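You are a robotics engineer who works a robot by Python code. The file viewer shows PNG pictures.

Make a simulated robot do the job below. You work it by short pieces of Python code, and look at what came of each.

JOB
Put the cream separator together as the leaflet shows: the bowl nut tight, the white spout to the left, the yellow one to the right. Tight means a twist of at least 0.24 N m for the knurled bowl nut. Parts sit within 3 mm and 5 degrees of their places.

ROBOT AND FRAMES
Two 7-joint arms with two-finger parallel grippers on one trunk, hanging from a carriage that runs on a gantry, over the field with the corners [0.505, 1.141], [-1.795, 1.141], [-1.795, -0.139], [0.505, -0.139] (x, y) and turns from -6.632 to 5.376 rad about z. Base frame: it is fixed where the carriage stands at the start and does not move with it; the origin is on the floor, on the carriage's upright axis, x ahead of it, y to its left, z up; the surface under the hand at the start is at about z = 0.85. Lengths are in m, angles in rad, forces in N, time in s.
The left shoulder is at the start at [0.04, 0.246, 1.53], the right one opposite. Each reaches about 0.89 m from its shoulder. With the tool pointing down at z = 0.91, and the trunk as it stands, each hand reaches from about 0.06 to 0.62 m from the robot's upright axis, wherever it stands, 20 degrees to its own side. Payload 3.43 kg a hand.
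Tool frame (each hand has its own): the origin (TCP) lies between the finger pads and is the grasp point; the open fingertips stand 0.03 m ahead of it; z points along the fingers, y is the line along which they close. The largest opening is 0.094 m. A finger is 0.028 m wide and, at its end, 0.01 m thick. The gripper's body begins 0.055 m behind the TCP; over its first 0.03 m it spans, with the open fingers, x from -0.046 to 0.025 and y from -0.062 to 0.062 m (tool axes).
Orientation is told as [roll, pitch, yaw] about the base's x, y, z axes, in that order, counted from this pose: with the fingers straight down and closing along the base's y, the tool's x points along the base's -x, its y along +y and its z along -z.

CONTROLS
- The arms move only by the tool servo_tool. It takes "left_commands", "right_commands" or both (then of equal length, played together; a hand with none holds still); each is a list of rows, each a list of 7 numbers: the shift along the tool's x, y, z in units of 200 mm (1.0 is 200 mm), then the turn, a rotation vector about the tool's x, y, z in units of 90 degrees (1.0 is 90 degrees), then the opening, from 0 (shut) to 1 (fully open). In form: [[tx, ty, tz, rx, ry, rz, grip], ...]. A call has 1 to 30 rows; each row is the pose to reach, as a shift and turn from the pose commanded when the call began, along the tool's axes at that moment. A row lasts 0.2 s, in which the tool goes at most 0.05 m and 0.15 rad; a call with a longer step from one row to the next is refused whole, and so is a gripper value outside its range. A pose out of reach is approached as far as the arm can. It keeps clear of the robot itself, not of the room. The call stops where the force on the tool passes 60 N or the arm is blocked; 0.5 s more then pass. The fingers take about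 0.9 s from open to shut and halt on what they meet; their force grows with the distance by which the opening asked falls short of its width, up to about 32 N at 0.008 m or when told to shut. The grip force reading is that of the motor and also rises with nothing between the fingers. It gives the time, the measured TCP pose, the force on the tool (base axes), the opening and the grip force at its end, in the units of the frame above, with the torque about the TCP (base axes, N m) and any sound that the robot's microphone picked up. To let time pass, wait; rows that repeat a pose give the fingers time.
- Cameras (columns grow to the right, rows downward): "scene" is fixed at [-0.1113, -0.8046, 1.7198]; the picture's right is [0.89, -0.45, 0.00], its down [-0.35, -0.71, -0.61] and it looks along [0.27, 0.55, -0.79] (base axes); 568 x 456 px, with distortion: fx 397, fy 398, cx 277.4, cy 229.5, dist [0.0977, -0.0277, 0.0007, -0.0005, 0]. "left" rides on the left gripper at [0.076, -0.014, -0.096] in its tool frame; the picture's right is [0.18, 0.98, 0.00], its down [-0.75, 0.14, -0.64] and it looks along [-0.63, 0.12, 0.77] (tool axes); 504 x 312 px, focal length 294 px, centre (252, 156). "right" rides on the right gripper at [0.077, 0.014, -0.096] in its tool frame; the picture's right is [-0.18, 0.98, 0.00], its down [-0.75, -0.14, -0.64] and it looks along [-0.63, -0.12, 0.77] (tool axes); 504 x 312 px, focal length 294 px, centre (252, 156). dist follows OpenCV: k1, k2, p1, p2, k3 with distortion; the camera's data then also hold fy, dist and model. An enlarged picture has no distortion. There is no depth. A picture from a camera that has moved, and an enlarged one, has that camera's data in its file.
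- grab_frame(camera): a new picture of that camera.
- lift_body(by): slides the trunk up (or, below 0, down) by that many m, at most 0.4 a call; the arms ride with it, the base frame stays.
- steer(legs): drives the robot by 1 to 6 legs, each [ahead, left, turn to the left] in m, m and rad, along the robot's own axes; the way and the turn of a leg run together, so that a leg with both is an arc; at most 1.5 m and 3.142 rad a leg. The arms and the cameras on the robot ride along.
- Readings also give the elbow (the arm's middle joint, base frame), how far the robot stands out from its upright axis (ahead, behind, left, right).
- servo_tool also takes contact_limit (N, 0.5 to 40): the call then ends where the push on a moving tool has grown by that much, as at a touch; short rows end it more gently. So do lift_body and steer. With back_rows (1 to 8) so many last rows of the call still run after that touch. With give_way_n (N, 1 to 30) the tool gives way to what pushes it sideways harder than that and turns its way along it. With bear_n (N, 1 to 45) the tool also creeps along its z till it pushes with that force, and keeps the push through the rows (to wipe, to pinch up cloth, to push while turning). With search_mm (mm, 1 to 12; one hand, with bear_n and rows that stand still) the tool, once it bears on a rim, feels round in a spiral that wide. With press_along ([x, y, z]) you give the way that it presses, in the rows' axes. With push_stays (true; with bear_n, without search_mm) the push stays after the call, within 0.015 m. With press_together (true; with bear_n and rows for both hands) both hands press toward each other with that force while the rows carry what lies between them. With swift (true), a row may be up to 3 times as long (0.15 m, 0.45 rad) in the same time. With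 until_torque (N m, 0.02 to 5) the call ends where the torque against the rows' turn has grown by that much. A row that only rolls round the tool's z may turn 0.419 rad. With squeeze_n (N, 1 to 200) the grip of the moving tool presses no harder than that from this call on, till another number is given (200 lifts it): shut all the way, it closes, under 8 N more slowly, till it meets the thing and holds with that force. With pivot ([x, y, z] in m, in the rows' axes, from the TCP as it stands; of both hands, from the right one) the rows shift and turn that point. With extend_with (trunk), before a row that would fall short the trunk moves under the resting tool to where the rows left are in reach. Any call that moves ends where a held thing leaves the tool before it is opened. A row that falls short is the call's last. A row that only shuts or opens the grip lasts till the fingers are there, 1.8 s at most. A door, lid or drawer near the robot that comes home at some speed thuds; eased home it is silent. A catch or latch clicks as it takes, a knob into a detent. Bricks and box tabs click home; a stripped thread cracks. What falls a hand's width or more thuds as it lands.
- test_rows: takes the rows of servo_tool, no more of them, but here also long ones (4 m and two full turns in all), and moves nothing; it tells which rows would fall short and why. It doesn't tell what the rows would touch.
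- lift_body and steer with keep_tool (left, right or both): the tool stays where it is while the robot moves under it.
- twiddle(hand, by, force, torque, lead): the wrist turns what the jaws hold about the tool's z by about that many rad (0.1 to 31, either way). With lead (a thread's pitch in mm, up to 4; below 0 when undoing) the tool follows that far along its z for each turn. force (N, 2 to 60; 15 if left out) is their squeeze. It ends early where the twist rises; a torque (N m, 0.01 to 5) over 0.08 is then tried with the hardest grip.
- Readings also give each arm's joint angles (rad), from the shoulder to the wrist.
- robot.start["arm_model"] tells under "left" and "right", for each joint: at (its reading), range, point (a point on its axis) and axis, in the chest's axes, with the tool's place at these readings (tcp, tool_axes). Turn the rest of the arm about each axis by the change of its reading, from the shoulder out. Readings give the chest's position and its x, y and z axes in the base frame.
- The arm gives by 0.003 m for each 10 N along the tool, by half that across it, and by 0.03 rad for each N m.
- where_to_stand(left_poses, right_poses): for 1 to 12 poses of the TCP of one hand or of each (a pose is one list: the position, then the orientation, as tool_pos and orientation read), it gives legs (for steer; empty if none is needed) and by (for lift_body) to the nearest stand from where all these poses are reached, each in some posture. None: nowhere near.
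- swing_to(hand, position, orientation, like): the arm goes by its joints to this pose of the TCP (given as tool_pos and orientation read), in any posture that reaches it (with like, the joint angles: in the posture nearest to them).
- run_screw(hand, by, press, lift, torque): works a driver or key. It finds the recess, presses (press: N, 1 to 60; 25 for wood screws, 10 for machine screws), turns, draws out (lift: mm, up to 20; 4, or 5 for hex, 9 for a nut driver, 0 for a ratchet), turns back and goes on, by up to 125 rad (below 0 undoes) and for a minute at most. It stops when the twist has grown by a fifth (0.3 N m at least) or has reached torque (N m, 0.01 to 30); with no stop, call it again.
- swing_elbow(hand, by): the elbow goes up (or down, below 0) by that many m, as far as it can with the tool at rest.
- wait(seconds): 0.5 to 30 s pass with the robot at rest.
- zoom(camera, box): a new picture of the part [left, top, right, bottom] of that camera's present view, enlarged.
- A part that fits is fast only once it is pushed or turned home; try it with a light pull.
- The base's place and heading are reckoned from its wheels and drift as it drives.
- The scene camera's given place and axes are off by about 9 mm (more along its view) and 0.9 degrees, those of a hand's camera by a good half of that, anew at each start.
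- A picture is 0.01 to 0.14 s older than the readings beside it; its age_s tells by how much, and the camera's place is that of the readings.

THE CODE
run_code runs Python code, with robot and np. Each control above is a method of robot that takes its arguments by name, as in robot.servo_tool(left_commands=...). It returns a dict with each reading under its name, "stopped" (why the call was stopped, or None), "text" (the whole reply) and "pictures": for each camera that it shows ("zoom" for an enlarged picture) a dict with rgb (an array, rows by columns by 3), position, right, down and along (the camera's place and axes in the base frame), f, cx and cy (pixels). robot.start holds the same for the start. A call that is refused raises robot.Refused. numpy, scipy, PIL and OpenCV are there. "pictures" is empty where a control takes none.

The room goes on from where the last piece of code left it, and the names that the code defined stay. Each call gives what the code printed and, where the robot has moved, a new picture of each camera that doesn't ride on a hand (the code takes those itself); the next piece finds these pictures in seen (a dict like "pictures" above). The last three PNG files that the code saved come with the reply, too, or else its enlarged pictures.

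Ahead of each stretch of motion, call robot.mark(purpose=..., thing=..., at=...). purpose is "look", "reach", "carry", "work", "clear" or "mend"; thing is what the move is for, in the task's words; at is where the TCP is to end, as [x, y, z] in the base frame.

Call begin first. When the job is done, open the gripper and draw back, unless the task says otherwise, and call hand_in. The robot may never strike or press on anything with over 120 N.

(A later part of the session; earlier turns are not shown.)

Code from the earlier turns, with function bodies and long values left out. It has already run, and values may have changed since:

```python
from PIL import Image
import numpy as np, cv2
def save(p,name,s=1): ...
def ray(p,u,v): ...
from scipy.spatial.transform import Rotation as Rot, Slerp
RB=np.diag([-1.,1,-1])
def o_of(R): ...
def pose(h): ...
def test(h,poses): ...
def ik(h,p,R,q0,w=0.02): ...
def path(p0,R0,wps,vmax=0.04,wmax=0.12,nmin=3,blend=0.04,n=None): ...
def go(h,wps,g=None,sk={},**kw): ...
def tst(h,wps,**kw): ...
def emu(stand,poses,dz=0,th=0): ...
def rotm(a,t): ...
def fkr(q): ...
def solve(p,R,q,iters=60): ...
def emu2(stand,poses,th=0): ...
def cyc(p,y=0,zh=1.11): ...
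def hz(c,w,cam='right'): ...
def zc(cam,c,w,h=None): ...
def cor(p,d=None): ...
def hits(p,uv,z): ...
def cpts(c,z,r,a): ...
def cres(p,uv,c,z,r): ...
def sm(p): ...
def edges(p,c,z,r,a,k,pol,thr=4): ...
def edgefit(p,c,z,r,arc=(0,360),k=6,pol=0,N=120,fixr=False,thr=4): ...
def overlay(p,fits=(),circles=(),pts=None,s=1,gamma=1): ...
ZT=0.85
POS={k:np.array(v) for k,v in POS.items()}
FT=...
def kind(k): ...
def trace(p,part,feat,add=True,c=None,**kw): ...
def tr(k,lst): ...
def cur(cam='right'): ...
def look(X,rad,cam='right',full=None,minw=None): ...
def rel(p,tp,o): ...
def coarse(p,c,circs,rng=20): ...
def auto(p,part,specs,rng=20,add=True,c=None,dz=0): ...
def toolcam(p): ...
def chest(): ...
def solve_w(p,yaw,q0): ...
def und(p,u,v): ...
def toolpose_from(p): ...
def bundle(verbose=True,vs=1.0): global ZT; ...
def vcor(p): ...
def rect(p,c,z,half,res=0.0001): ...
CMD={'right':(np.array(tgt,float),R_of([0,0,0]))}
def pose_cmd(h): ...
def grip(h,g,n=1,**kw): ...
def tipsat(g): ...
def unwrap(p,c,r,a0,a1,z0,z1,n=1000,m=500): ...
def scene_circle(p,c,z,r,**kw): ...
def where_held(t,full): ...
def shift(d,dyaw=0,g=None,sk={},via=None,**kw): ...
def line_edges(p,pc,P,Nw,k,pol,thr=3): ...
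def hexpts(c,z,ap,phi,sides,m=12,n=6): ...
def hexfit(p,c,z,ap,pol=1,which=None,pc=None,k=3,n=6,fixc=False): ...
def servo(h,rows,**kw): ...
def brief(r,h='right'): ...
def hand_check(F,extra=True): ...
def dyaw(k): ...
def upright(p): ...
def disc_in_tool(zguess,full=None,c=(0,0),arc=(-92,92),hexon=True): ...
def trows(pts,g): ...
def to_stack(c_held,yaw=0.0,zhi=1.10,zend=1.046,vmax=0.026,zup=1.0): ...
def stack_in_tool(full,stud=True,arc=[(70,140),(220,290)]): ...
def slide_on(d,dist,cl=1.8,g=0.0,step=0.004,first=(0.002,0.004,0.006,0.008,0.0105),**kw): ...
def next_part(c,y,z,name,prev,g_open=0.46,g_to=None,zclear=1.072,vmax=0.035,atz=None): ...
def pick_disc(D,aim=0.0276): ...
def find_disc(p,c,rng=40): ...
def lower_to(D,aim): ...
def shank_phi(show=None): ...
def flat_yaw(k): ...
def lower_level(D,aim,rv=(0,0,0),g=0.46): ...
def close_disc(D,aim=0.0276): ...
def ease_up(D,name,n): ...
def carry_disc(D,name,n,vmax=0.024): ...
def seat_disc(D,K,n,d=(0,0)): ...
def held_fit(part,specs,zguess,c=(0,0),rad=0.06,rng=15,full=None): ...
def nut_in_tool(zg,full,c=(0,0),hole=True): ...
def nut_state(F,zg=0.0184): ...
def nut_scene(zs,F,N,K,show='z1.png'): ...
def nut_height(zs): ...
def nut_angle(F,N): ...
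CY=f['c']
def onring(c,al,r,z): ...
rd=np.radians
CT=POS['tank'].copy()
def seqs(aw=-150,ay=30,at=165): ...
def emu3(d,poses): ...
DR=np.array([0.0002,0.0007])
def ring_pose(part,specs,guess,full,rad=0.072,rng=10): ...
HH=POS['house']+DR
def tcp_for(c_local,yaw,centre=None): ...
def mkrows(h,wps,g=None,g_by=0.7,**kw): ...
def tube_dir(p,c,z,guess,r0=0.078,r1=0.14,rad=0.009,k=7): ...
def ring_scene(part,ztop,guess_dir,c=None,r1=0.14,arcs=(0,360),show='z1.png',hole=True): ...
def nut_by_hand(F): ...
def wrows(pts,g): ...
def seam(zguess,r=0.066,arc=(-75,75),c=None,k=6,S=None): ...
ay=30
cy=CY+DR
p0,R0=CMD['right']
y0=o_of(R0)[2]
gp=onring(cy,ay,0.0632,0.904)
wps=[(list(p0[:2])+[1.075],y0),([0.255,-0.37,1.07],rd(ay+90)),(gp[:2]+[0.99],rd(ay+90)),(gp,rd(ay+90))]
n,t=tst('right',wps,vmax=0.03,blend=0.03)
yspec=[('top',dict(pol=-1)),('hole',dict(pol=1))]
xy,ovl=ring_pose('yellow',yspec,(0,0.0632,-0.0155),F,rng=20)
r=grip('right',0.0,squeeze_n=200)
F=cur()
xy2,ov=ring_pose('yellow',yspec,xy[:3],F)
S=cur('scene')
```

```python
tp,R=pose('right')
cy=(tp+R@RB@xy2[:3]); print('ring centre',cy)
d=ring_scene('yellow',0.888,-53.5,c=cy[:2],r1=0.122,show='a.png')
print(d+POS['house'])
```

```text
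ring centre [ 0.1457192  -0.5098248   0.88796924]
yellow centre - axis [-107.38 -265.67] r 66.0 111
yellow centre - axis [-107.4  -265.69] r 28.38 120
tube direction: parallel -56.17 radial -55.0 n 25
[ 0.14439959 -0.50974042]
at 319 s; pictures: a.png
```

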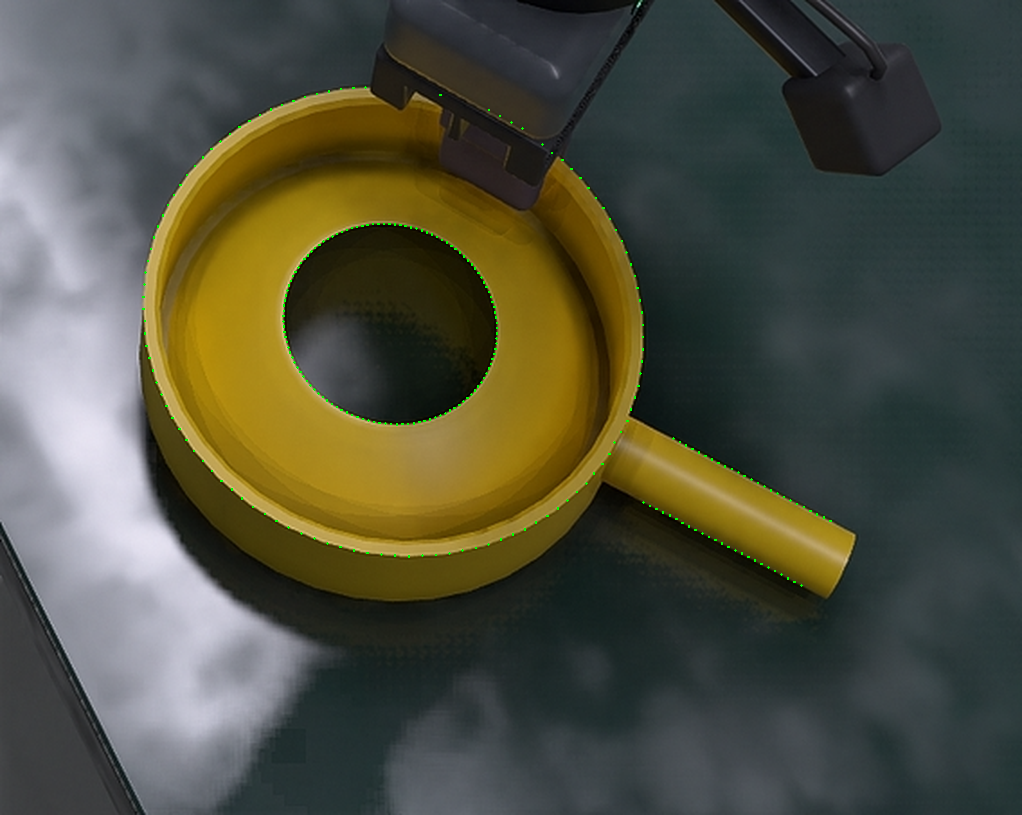

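```python
xy=xy2
yawY=2.095+rd(-35.6)
CW=HH+np.array([-0.0005,0.0006])
pf=tcp_for(xy,yawY,CW); print(pf,np.degrees(yawY),FT['yellow.top'],FT['yellow.hole'])
p0=CMD['right'][0]
wps=[([p0[0],p0[1],0.96],2.095),([0.235,-0.425,1.105],2.095+rd(-15)),([pf[0],pf[1],1.108],yawY),([pf[0],pf[1],1.070],yawY)]
print(tst('right',wps,g=0.0,vmax=0.03))
rows=mkrows('right',wps,0.0,vmax=0.03)
P0,R0=CMD['right']
for r_ in rows:
    p=P0+R0@np.array(r_[:3])*0.2;Rr=R0@Rot.from_rotvec(np.array(r_[3:6])*np.pi/2).as_matrix()
    c=p+Rr@RB@xy[:3]
    print(p.round(3),'dist',round(np.linalg.norm(c[:2]-HH),3),'bottom',round(p[2]-0.0528,3))
```

```text
[ 0.31448007 -0.24923664] 84.43465807990748 [np.float64(0.03689992390815457), np.float64(0.0660784447414717)] [np.float64(0.02984500664818024), np.float64(0.028611093767225954)]
(18, 'every row is in reach')
[ 0.2   -0.478  0.911] dist 0.287 bottom 0.858
[ 0.2   -0.478  0.93 ] dist 0.287 bottom 0.877
[ 0.201 -0.476  0.959] dist 0.285 bottom 0.906
[ 0.206 -0.469  0.986] dist 0.274 bottom 0.933
[ 0.212 -0.459  1.012] dist 0.261 bottom 0.96
[ 0.219 -0.449  1.039] dist 0.247 bottom 0.986
[ 0.225 -0.44   1.066] dist 0.233 bottom 1.013
[ 0.233 -0.427  1.088] dist 0.217 bottom 1.036
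[ 0.242 -0.409  1.102] dist 0.194 bottom 1.049
[ 0.253 -0.385  1.106] dist 0.164 bottom 1.053
[ 0.265 -0.358  1.106] dist 0.132 bottom 1.053
[ 0.277 -0.332  1.107] dist 0.1 bottom 1.054
[ 0.289 -0.306  1.107] dist 0.068 bottom 1.054
[ 0.301 -0.279  1.107] dist 0.036 bottom 1.055
[ 0.312 -0.255  1.105] dist 0.007 bottom 1.052
[ 0.314 -0.249  1.089] dist 0.001 bottom 1.037
[ 0.314 -0.249  1.076] dist 0.001 bottom 1.023
[ 0.314 -0.249  1.07 ] dist 0.001 bottom 1.017
at 319 s; pictures: scene
```

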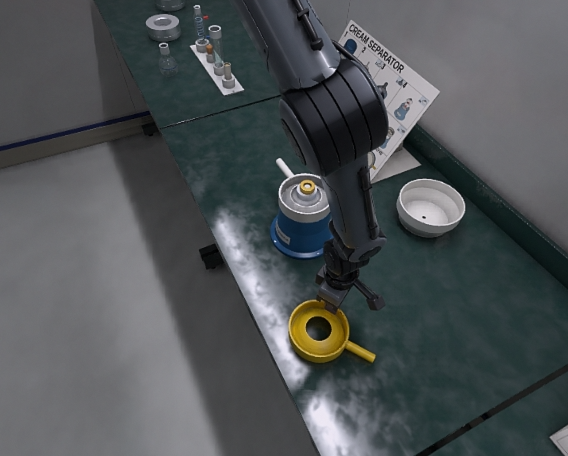

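```python
robot.mark(purpose='carry',thing='yellow spout',at=[float(pf[0]),float(pf[1]),1.0557])
r=go('right',wps,g=0.0,vmax=0.03)
F=cur(); xy3,ov=ring_pose('yellow',yspec,xy[:3],F)
nc,ov2=nut_by_hand(F)
Image.fromarray(ov).save('b.png')
tp,R=pose('right');print('ring centre - HH',((tp+R@RB@xy3[:3])[:2]-HH)*1000,(tp+R@RB@xy3[:3])[2])
d=ring_scene('yellow',tp[2]+xy3[2],-90,r1=0.122,show='a.png')
```

```text
t 322.8 | [0.3136, -0.2492, 1.0706] [-0.004, -0.004, 1.471] F [0.0, 0.8, -0.4] M [0.0, -0.08, 0.0] gap 0.0046 gf 31.9 q [0.49, 1.01, -1.21, 1.93, -1.12, -0.67, 0.75]
yellow centre [0.37, 63.34, -16.1] tilt(x,y) mrad [-3.1, -5.2] rms 0.47 [(56, 180), (169, 180)]
nut in tool [-1.16 61.77] 10.07 107 pred [ -1.8  62.3 -34.8]
ring centre - HH [-1.30466471  0.90203806] 1.0542458925635836
yellow centre - axis [-2.04  0.55] r 66.13 99
yellow centre - axis [-1.96  0.66] r 28.43 113
tube direction: parallel -92.37 radial -90.9 n 25
at 323 s; pictures: scene, b.png, a.png
```

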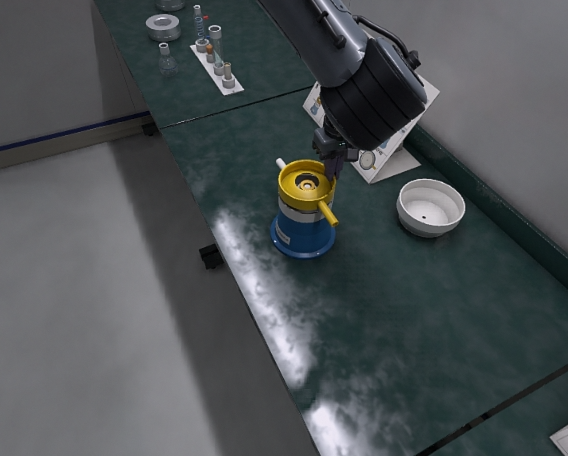

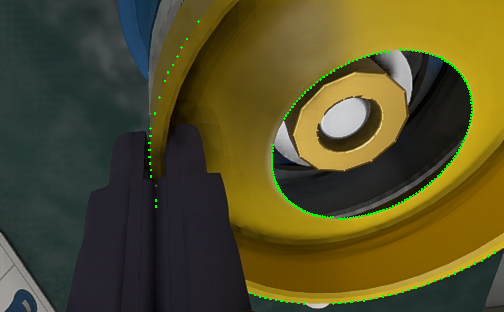

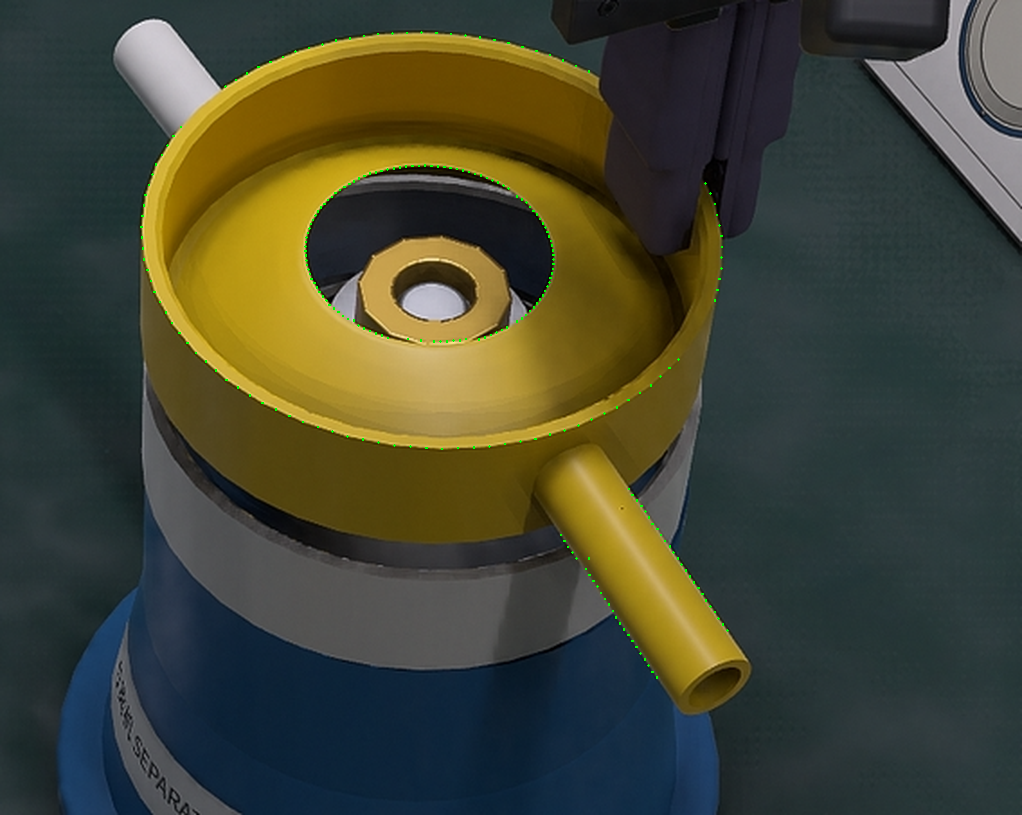

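```python
robot.mark(purpose='carry',thing='yellow spout',at=[float(pf[0]),float(pf[1]),1.0565])
dz=[0.003,0.005,0.007,0.0085,0.010,0.0115,0.0125,0.0135,0.0145,0.0155,0.0165]
r=servo('right',wrows([[0.0003,-0.0002,-z] for z in dz],0.0),contact_limit=3)
print(r['stopped'])
F=cur(); xy4,ov=ring_pose('yellow',yspec,xy[:3],F)
tp,R=pose('right');print('ring centre - HH',((tp+R@RB@xy4[:3])[:2]-HH)*1000,(tp+R@RB@xy4[:3])[2])
d=ring_scene('yellow',1.0404,-90,r1=0.122,show='a.png')
p,e=seam(1.0084); Image.fromarray(overlay(p,[e],s=1.8)).save('b.png')
```

```text
t 325.4 | [0.3145, -0.2496, 1.0554] [0.0, 0.002, 1.471] F [0.7, 0.1, 0.6] M [-0.04, -0.01, 0.0] gap 0.0046 gf 32.5 q [0.48, 1.0, -1.22, 1.88, -1.09, -0.68, 0.71]
    ["stopped in row 11 (right hand): the force on the tool changed by as much as was asked; the commanded pose now lies on the row's line, as far along as the tool got"]
stopped in row 11 (right hand): the force on the tool changed by as much as was asked; the commanded pose now lies on the row's line, as far along as the tool got
yellow centre [0.39, 63.32, -15.97] tilt(x,y) mrad [1.0, -5.2] rms 0.43 [(60, 180), (162, 180)]
ring centre - HH [-0.44770852  0.43578153] 1.0394265655309662
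yellow centre - axis [-0.22  0.93] r 66.0 103
yellow centre - axis [-0.22  0.93] r 28.39 117
tube direction: parallel -92.31 radial -90.93 n 25
seam z by sector [1.0082, 1.0088, 1.0095, 1.0107]
at 325 s; pictures: scene, a.png, b.png
```

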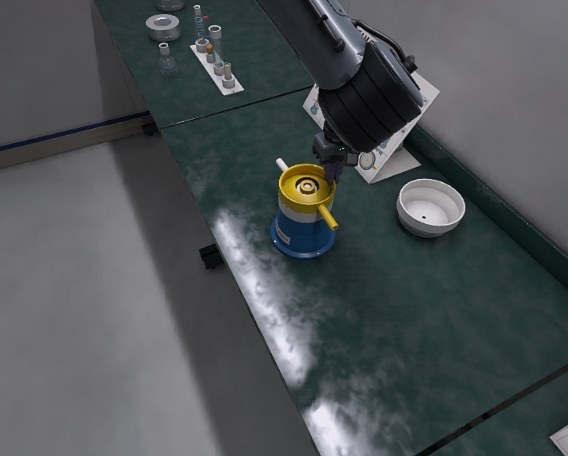

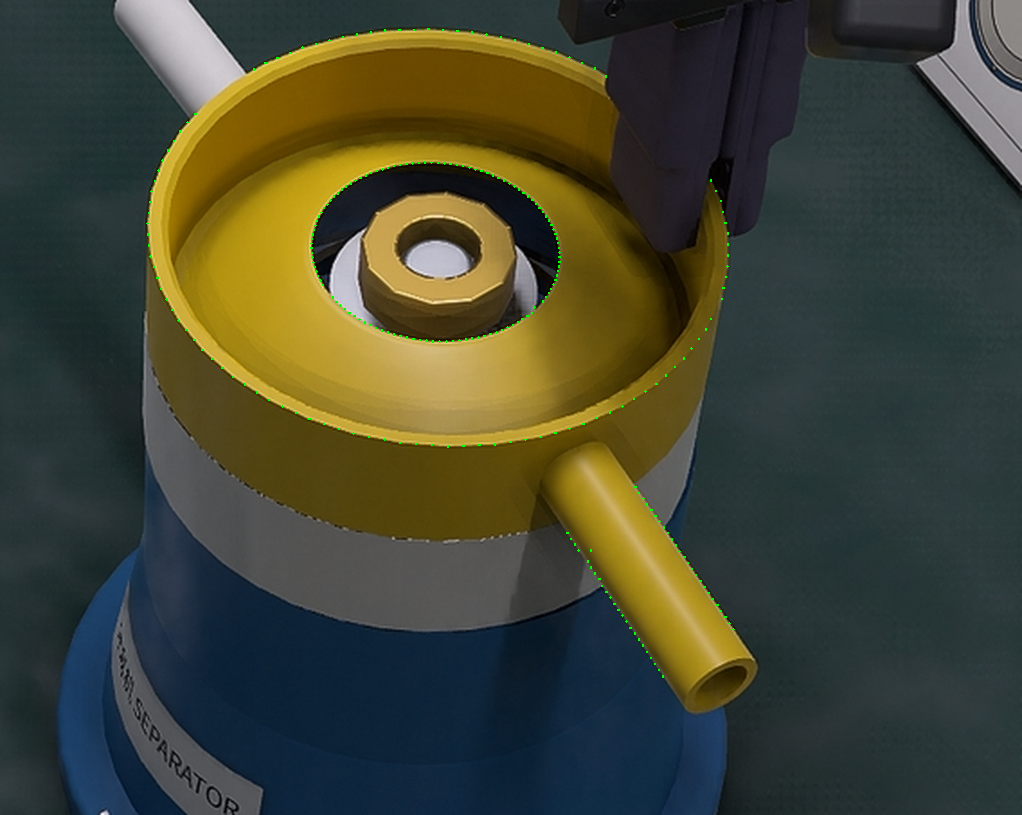

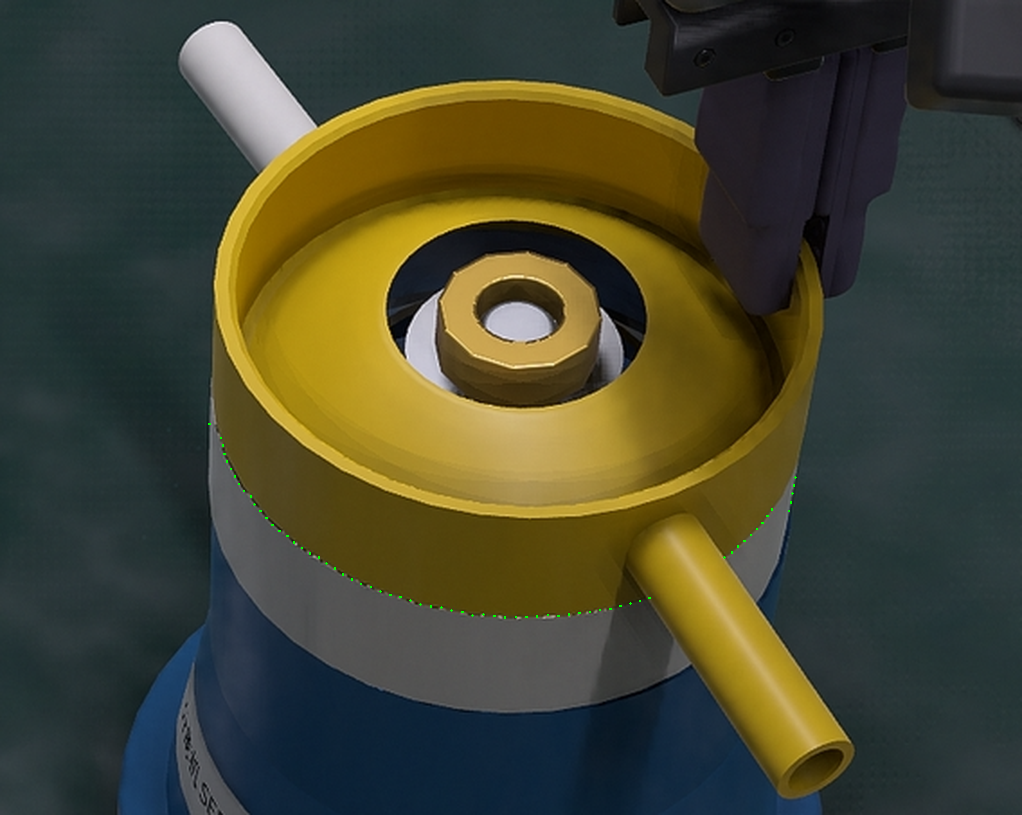

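```python
print(CT,FT['tank.top'],[k for k in FT if k.startswith('tank')])
d=ring_scene('tank',ZT+FT['tank.top'][0],0,c=np.array(CT),show=None,hole=False)
CT2=d+POS['house'];print(CT2)
p=look(list(CT2)+[0.895],0.10,'scene');save(p,'a.png',1.8)
yawT=rd(75)
cT=CT2+DR
pg=onring(cT,165,0.0798,0.937);print(pg)
p0=CMD['right'][0]
wps=[([p0[0],p0[1],1.092],yawY),([0.40,-0.285,1.085],rd(80)),([pg[0],pg[1],1.02],yawT),([pg[0],pg[1],0.972],yawT)]
print(tst('right',wps,g=0.19,vmax=0.035))
rows=mkrows('right',wps,0.19,vmax=0.035)
P0,R0=CMD['right']
for r_ in rows:
    p=P0+R0@np.array(r_[:3])*0.2
    print(p.round(3),'dist',round(np.linalg.norm(p[:2]-HH),3),'tip',round(p[2]-0.029,3))
```

```text
[ 0.57435468 -0.34745358] [np.float64(0.07481885355530823), np.float64(0.08202440804656222)] ['tank.top']
tank centre - axis [ 322.57 -103.39] r 82.02 120
[ 0.57435187 -0.34746028]
[np.float64(0.4974709862006767), np.float64(-0.3261065200905634), 0.937]
(12, 'every row is in reach')
[ 0.315 -0.249  1.063] dist 0.063 tip 1.034
[ 0.316 -0.25   1.083] dist 0.065 tip 1.054
[ 0.338 -0.259  1.09 ] dist 0.087 tip 1.061
[ 0.367 -0.271  1.088] dist 0.119 tip 1.059
[ 0.396 -0.283  1.081] dist 0.149 tip 1.052
[ 0.423 -0.295  1.069] dist 0.178 tip 1.04
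[ 0.448 -0.305  1.053] dist 0.206 tip 1.024
[ 0.473 -0.316  1.036] dist 0.233 tip 1.007
[ 0.493 -0.324  1.016] dist 0.255 tip 0.987
[ 0.497 -0.326  0.994] dist 0.259 tip 0.965
[ 0.497 -0.326  0.978] dist 0.259 tip 0.949
[ 0.497 -0.326  0.972] dist 0.259 tip 0.943
at 325 s; pictures: scene, a.png
```

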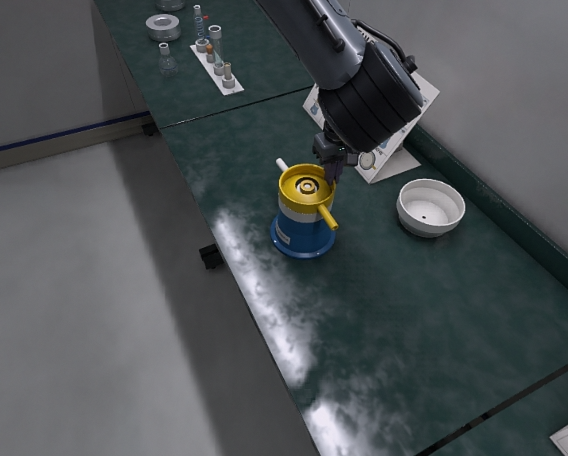

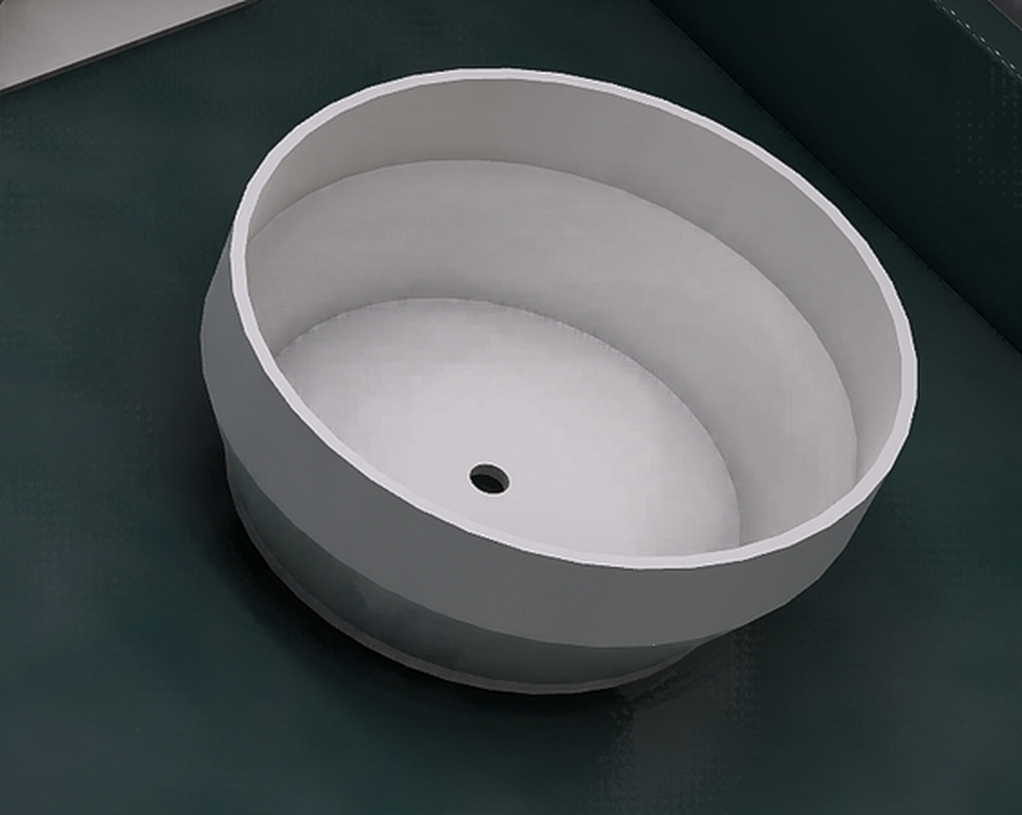

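```python
robot.mark(purpose='clear',thing='yellow spout',at=[float(p0[0]),float(p0[1]),1.10])
r=grip('right',0.13)
p0=CMD['right'][0]
wps=[([p0[0],p0[1],1.102],yawY),([0.40,-0.285,1.088],rd(80)),([pg[0],pg[1],1.02],yawT),([pg[0],pg[1],0.972],yawT)]
robot.mark(purpose='reach',thing='tank',at=[float(pg[0]),float(pg[1]),0.937])
r=go('right',wps,g=0.19,vmax=0.032)
F=cur(); save(F,'c.png',2)
d=ring_scene('yellow',1.0404,-90,r1=0.122,show='a.png')
tp,R=toolpose_from(F); g=RB@R.T@(np.r_[cT,ZT+FT['tank.top'][0]]-tp); print('pred',g*1000)
q=upright(look(np.r_[cT,0.91],0.095,full=F))
c0=coarse(q,g[:2],[(g[2],0.082,(0,360),-1)],10)
f=edgefit(q,c0,g[2],0.082,pol=-1,k=5,N=180); print(f['c']*1000,f['r'],f['n'])
Image.fromarray(overlay(q,[f],s=2)).save('b.png')
```

```text
t 326.2 | [0.3144, -0.2496, 1.0554] [0.0, 0.002, 1.471] F [0.4, 0.6, 0.7] M [0.0, 0.0, 0.03] gap 0.0124 gf 0.1 q [0.48, 0.99, -1.22, 1.88, -1.09, -0.68, 0.71]
t 329.2 | [0.4981, -0.3233, 0.972] [0.001, -0.003, 1.309] F [-0.9, -0.2, -0.6] M [0.04, -0.02, 0.01] gap 0.0174 gf 0.1 q [0.71, 0.62, -1.19, 0.87, -0.97, -0.38, 0.26]
yellow centre - axis [-0.24  0.93] r 66.01 115
yellow centre - axis [-0.26  0.92] r 28.39 117
tube direction: parallel -92.28 radial -90.96 n 25
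pred [ -2.35052685 -79.7043015  -47.22395017]
[ -2.21018698 -80.72763276] 0.08282147828271189 59
at 329 s; pictures: scene, c.png, a.png, b.png
```

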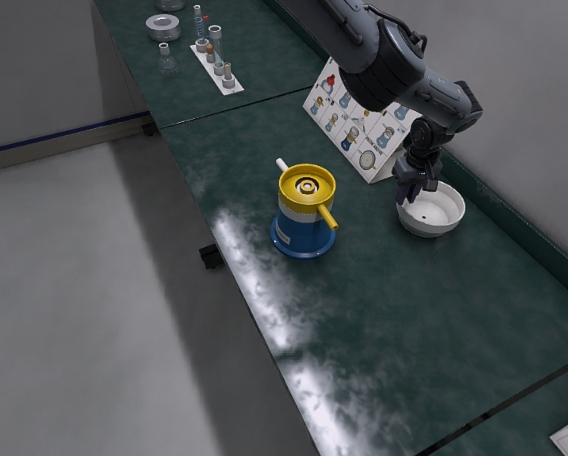

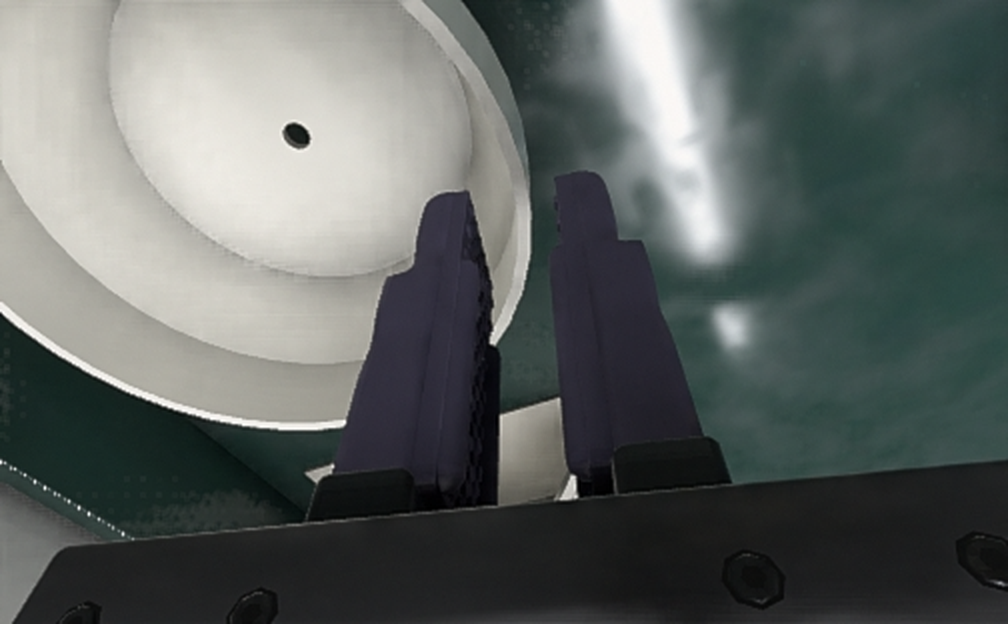

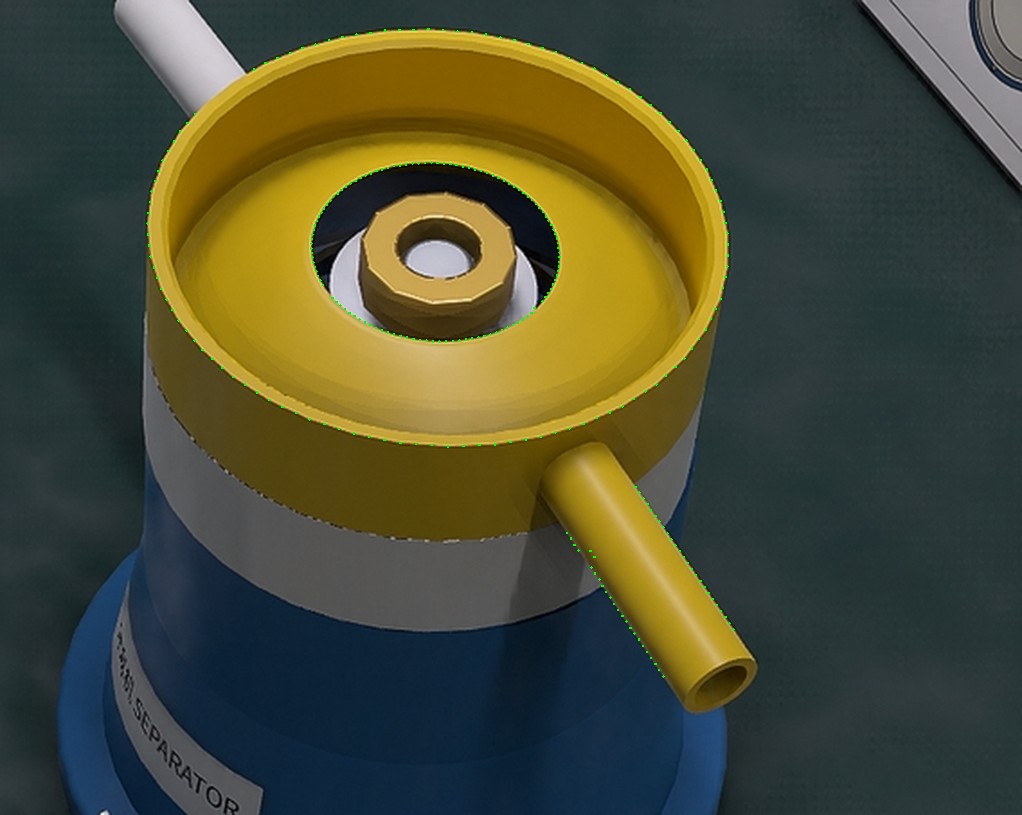

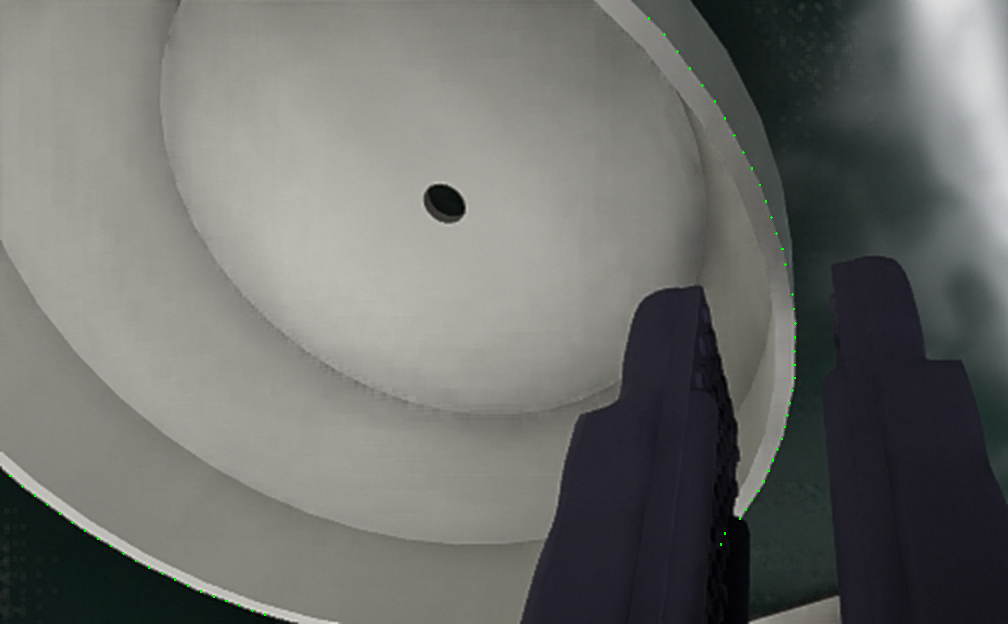

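```python
robot.mark(purpose='reach',thing='tank',at=[float(pg[0]),float(pg[1]),0.937])
r=go('right',[([pg[0],pg[1],0.937],yawT)],g=0.19,vmax=0.01,sk=dict(contact_limit=5))
F=cur(); save(F,'c.png',2)
tp,R=toolpose_from(F); g=RB@R.T@(np.r_[cT,ZT+FT['tank.top'][0]]-tp); print('pred',g*1000)
q=upright(F)
c0=coarse(q,g[:2],[(g[2],0.082,(0,360),-1)],10)
f=edgefit(q,c0,g[2],0.082,pol=-1,k=4,N=360); print(f['c']*1000,f['r'],f['n'])
Image.fromarray(overlay(q,[f],s=2)).save('b.png')
```

```text
t 331.3 | [0.4985, -0.3251, 0.938] [-0.001, -0.003, 1.307] F [-0.1, -0.5, 0.3] M [0.01, 0.01, -0.03] gap 0.0174 gf 0.0 q [0.71, 0.51, -1.22, 0.66, -0.89, -0.31, 0.16]
pred [ -1.03807004 -80.15511206 -12.1652045 ]
[ -0.96864219 -80.15158801] 0.08263717497789604 145
at 331 s; pictures: scene, c.png, b.png
```

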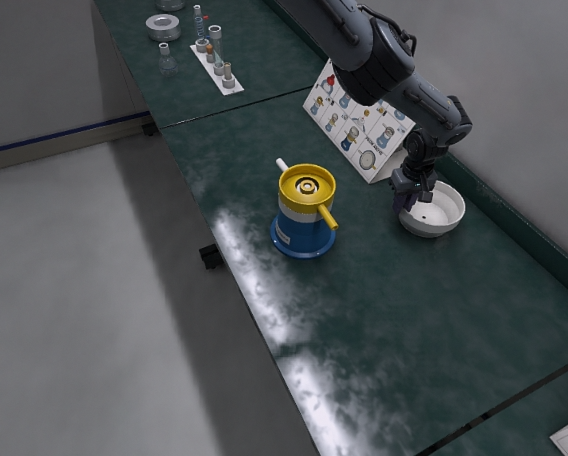

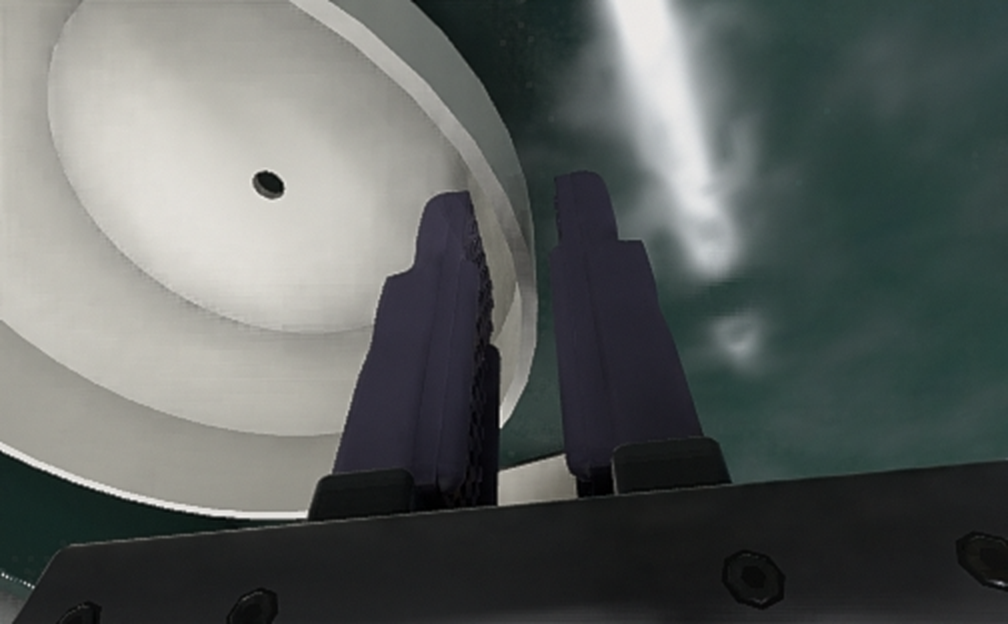

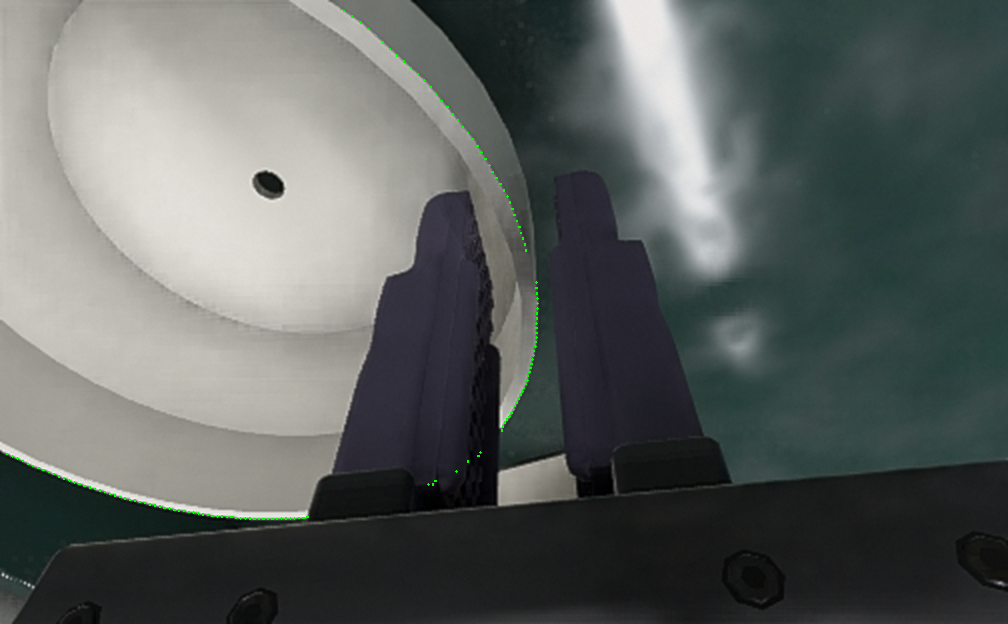

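```python
def tank_pose(F,guess,verbose=True):
    q=upright(F);qc=cor(q)
    c0=coarse(q,guess[:2],[(guess[2],0.0823,(0,360),-1)],8)
    f=edgefit(q,c0,guess[2],0.0823,pol=-1,k=4,N=360)
    tp,R=toolpose_from(F)
    zh=guess[2]+DZH
    qz=upright(look(tp+R@RB@np.r_[guess[:2],zh],0.02,full=F));qzc=cor(qz)
    ch=coarse(qz,guess[:2],[(zh,RH,(0,360),1)],60)
    h=edgefit(qz,ch,zh,RH,pol=1,k=5,N=60)
    print('rim c',(f['c']*1000).round(2),'r',round(f['r']*1000,2),f['n'],'hole c',(h['c']*1000).round(2),'r',round(h['r']*1000,2),h['n'])
    return f,h,q,qz
qc=cor(q);d=ray(qc,134,92.5);o=qc['position']
t=((f['c']-o[:2])@d[:2])/(d[:2]@d[:2]);X=o+t*d;print(X*1000,(X[2]-g[2])*1000)
DZH=X[2]-g[2];RH=0.0048
gT=np.r_[f['c'],g[2]]
fa,ha,q,qz=tank_pose(F,gT)
robot.mark(purpose='reach',thing='tank',at=[float(pg[0]),float(pg[1]),0.937])
r=grip('right',0.0,squeeze_n=200)
F=cur();fb,hb,q,qz=tank_pose(F,gT)
Image.fromarray(overlay(q,[fb],s=2)).save('b.png');Image.fromarray(overlay(qz,[hb],s=1)).save('a.png')
cl=np.r_[fb['c'],gT[2]]
CY=HH+np.array([-0.0002,0.0007])
pf=tcp_for(cl,yawT,CY);print(pf)
p0=CMD['right'][0]
wps=[([p0[0],p0[1],1.0],yawT),([0.42,-0.30,1.148],yawT),([pf[0],pf[1],1.148],yawT),([pf[0],pf[1],1.135],yawT)]
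print(tst('right',wps,g=0.0,vmax=0.028))
rows=mkrows('right',wps,0.0,vmax=0.028)
P0,R0=CMD['right']
for r_ in rows:
    p=P0+R0@np.array(r_[:3])*0.2;Rr=R0@Rot.from_rotvec(np.array(r_[3:6])*np.pi/2).as_matrix()
    c=p+Rr@RB@cl
    print(p.round(3),'dist',round(np.linalg.norm(c[:2]-HH),3),'tcp dist',round(np.linalg.norm(p[:2]-HH),3),'bottom',round(p[2]-0.087,3))
```

```text
[ -1.31665551 -80.42981325 -78.98481282] -66.81960831371829
rim c [ -0.96 -80.16] r 82.64 145 hole c [ -1.15 -80.26] r 5.0 60
t 332.1 | [0.4985, -0.3248, 0.938] [-0.001, -0.003, 1.309] F [0.3, 0.0, 0.2] M [0.01, 0.03, -0.01] gap 0.0017 gf 32.0 q [0.71, 0.51, -1.22, 0.66, -0.89, -0.31, 0.16]
rim c [ -2.8  -80.38] r 82.75 113 hole c [ -2.69 -80.26] r 5.01 60
[ 0.17487031 -0.21916388]
(21, 'every row is in reach')
[ 0.497 -0.326  0.944] dist 0.339 tcp dist 0.259 bottom 0.857
[ 0.497 -0.326  0.962] dist 0.339 tcp dist 0.259 bottom 0.875
[ 0.496 -0.326  0.989] dist 0.338 tcp dist 0.257 bottom 0.902
[ 0.489 -0.323  1.014] dist 0.331 tcp dist 0.25 bottom 0.927
[ 0.477 -0.319  1.039] dist 0.318 tcp dist 0.238 bottom 0.952
[ 0.465 -0.315  1.063] dist 0.305 tcp dist 0.224 bottom 0.976
[ 0.452 -0.311  1.087] dist 0.292 tcp dist 0.211 bottom 1.0
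[ 0.44  -0.307  1.111] dist 0.278 tcp dist 0.198 bottom 1.024
[ 0.425 -0.302  1.131] dist 0.263 tcp dist 0.183 bottom 1.044
[ 0.406 -0.295  1.144] dist 0.243 tcp dist 0.163 bottom 1.057
[ 0.382 -0.288  1.148] dist 0.218 tcp dist 0.138 bottom 1.061
[ 0.356 -0.279  1.148] dist 0.191 tcp dist 0.11 bottom 1.061
[ 0.33  -0.27   1.148] dist 0.163 tcp dist 0.083 bottom 1.061
[ 0.304 -0.262  1.148] dist 0.136 tcp dist 0.055 bottom 1.061
[ 0.278 -0.253  1.148] dist 0.108 tcp dist 0.028 bottom 1.061
[ 0.252 -0.245  1.148] dist 0.081 tcp dist 0.001 bottom 1.061
[ 0.226 -0.236  1.148] dist 0.053 tcp dist 0.027 bottom 1.061
[ 0.2   -0.227  1.148] dist 0.026 tcp dist 0.054 bottom 1.061
[ 0.18  -0.221  1.148] dist 0.005 tcp dist 0.075 bottom 1.061
[ 0.175 -0.219  1.14 ] dist 0.001 tcp dist 0.081 bottom 1.053
[ 0.175 -0.219  1.135] dist 0.001 tcp dist 0.081 bottom 1.048
at 332 s; pictures: scene, b.png, a.png
```

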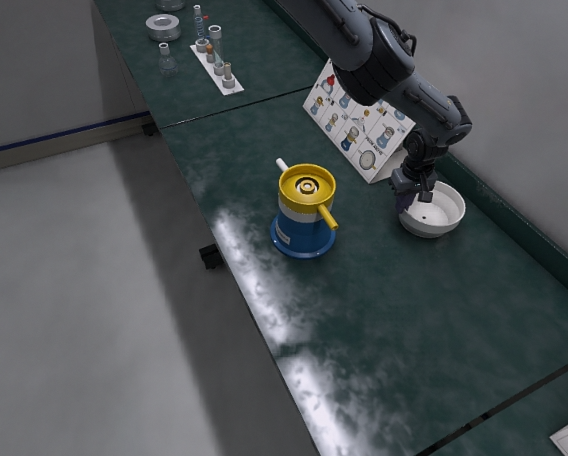

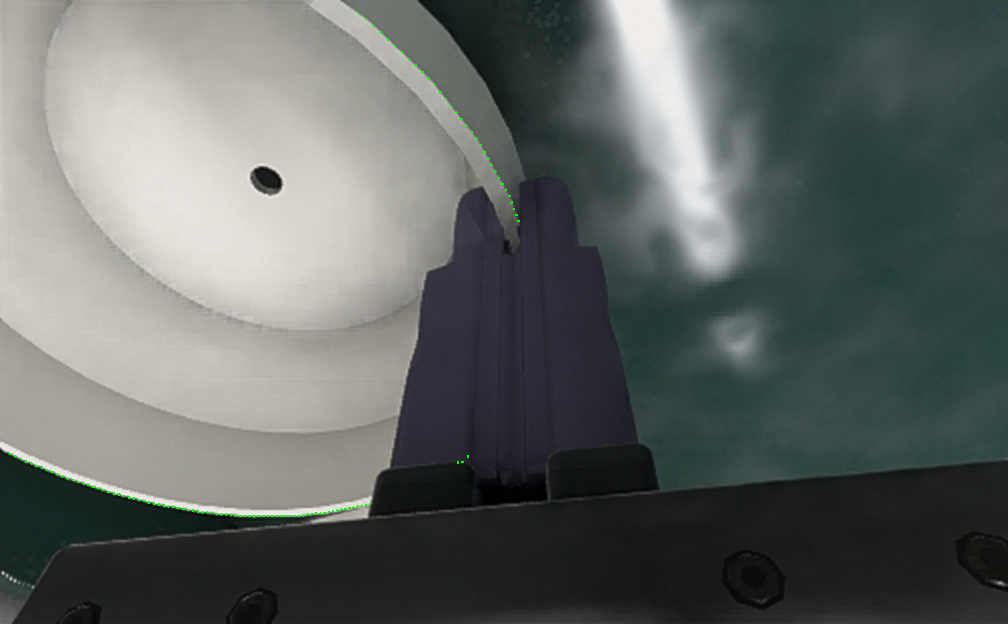

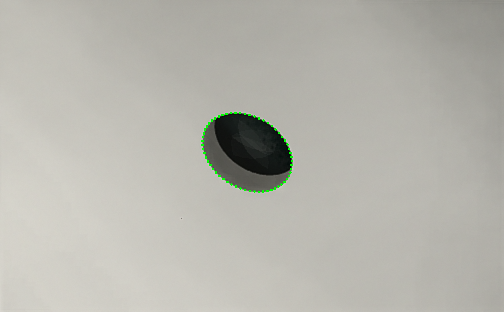

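```python
robot.mark(purpose='carry',thing='tank',at=[float(pf[0]),float(pf[1]),1.122])
r=go('right',[([p0[0],p0[1],0.965],yawT)],g=0.0,vmax=0.012)
F=cur();fc,hc,q,qz=tank_pose(F,cl)
Image.fromarray(overlay(q,[fc],s=2)).save('b.png')
p=look(list(CT2)+[0.92],0.11,'scene');save(p,'a.png',1.8)
print(r['right_mean force'] if 'right_mean force' in r else '')
```

```text
t 333.6 | [0.498, -0.3258, 0.9643] [0.002, -0.003, 1.307] F [0.9, 0.1, -0.9] M [0.03, 0.15, -0.02] gap 0.0016 gf 32.3 q [0.71, 0.6, -1.19, 0.83, -0.96, -0.37, 0.24]
rim c [ -2.66 -79.85] r 82.35 114 hole c [ -2.87 -80.  ] r 5.0 59
at 334 s; pictures: scene, b.png, a.png
```

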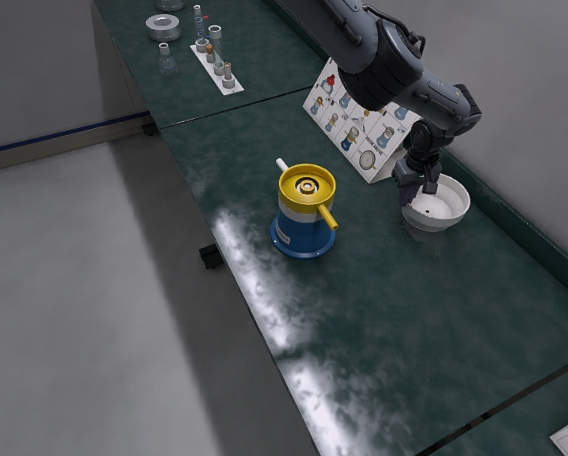

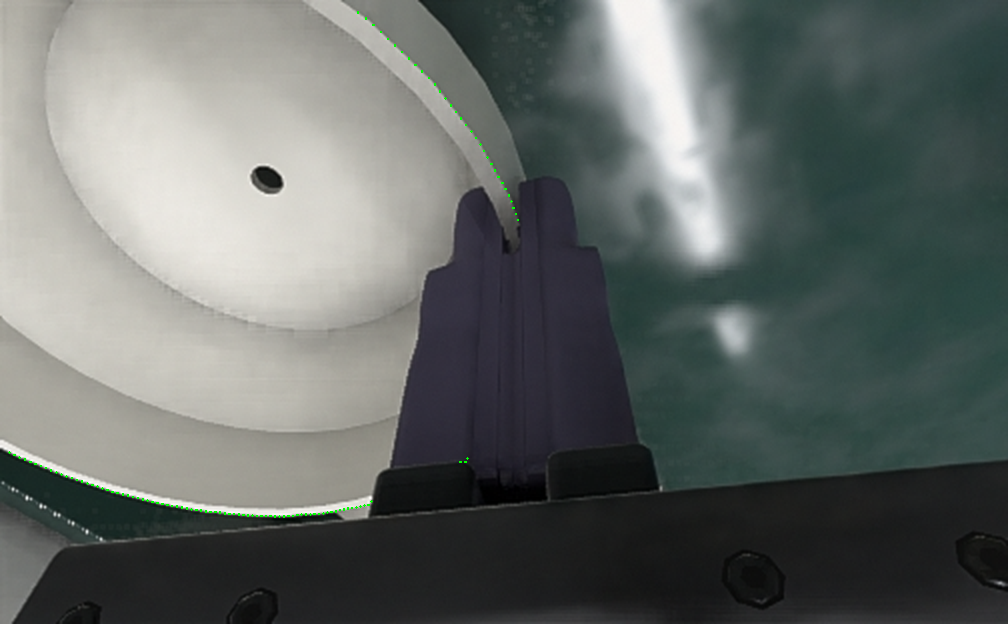

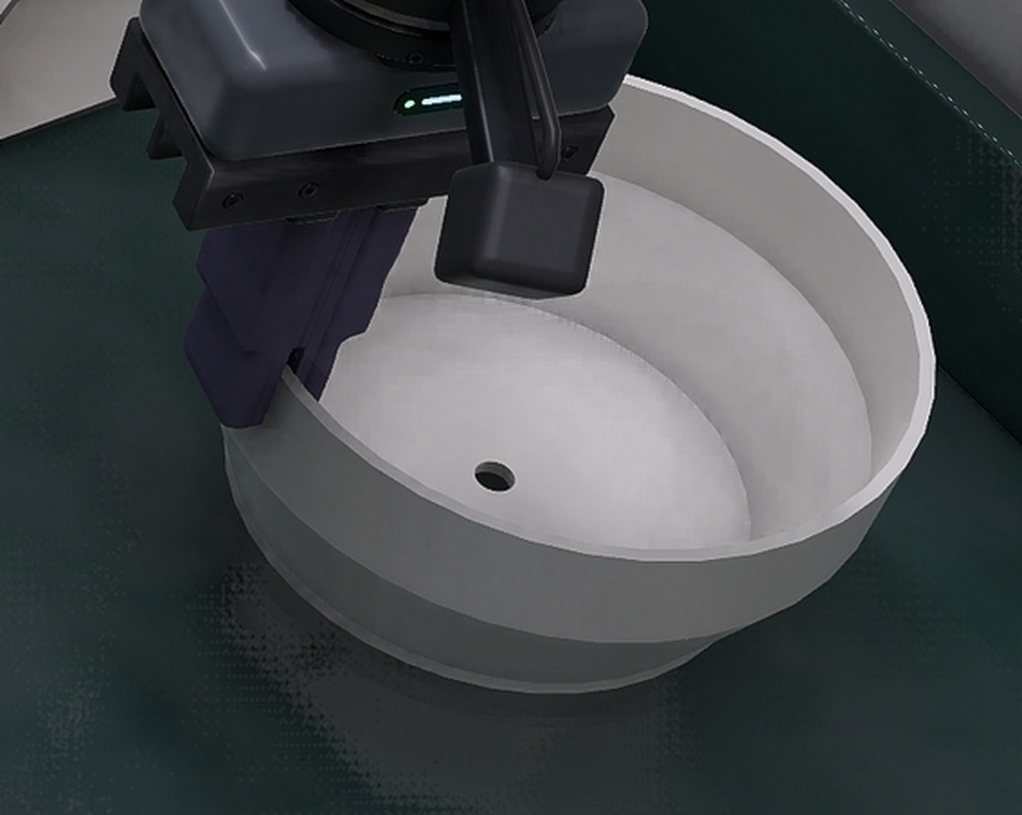

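```python
cl=np.r_[(fc['c']+hc['c'])/2,gT[2]]
pf=tcp_for(cl,yawT,CY);print(pf)
p0=CMD['right'][0]
wps=[([p0[0],p0[1],1.0],yawT),([0.42,-0.30,1.148],yawT),([pf[0],pf[1],1.148],yawT),([pf[0],pf[1],1.135],yawT)]
robot.mark(purpose='carry',thing='tank',at=[float(pf[0]),float(pf[1]),1.122])
r=go('right',wps,g=0.0,vmax=0.026)
F=cur();fd,hd,q,qz=tank_pose(F,cl)
Image.fromarray(overlay(q,[fd],s=2)).save('b.png')
tp,R=pose('right');cc=tp+R@RB@np.r_[fd['c'],cl[2]];print('centre-HH',(cc[:2]-HH)*1000,cc[2])
d=ring_scene('tank',cc[2],0,show=None,hole=False)
p=look(list(POS['house'])+[1.065],0.11,'scene');save(p,'a.png',2)
Image.fromarray(overlay(qz,[hd],s=1)).save('c.png')
```

```text
[ 0.17529566 -0.21931048]
t 338.4 | [0.1746, -0.219, 1.1349] [0.002, -0.003, 1.307] F [0.1, 0.6, -1.4] M [0.02, 0.12, 0.02] gap 0.0016 gf 32.3 q [0.47, 1.15, -1.41, 2.39, -1.19, -0.9, 1.28]
rim c [ -2.78 -79.5 ] r 82.03 94 hole c [ -2.92 -79.85] r 4.98 60
centre-HH [-1.37110279  0.99567991] 1.1225675337600256
tank centre - axis [-0.86  2.47] r 81.77 83
at 338 s; pictures: scene, b.png, a.png, c.png
```

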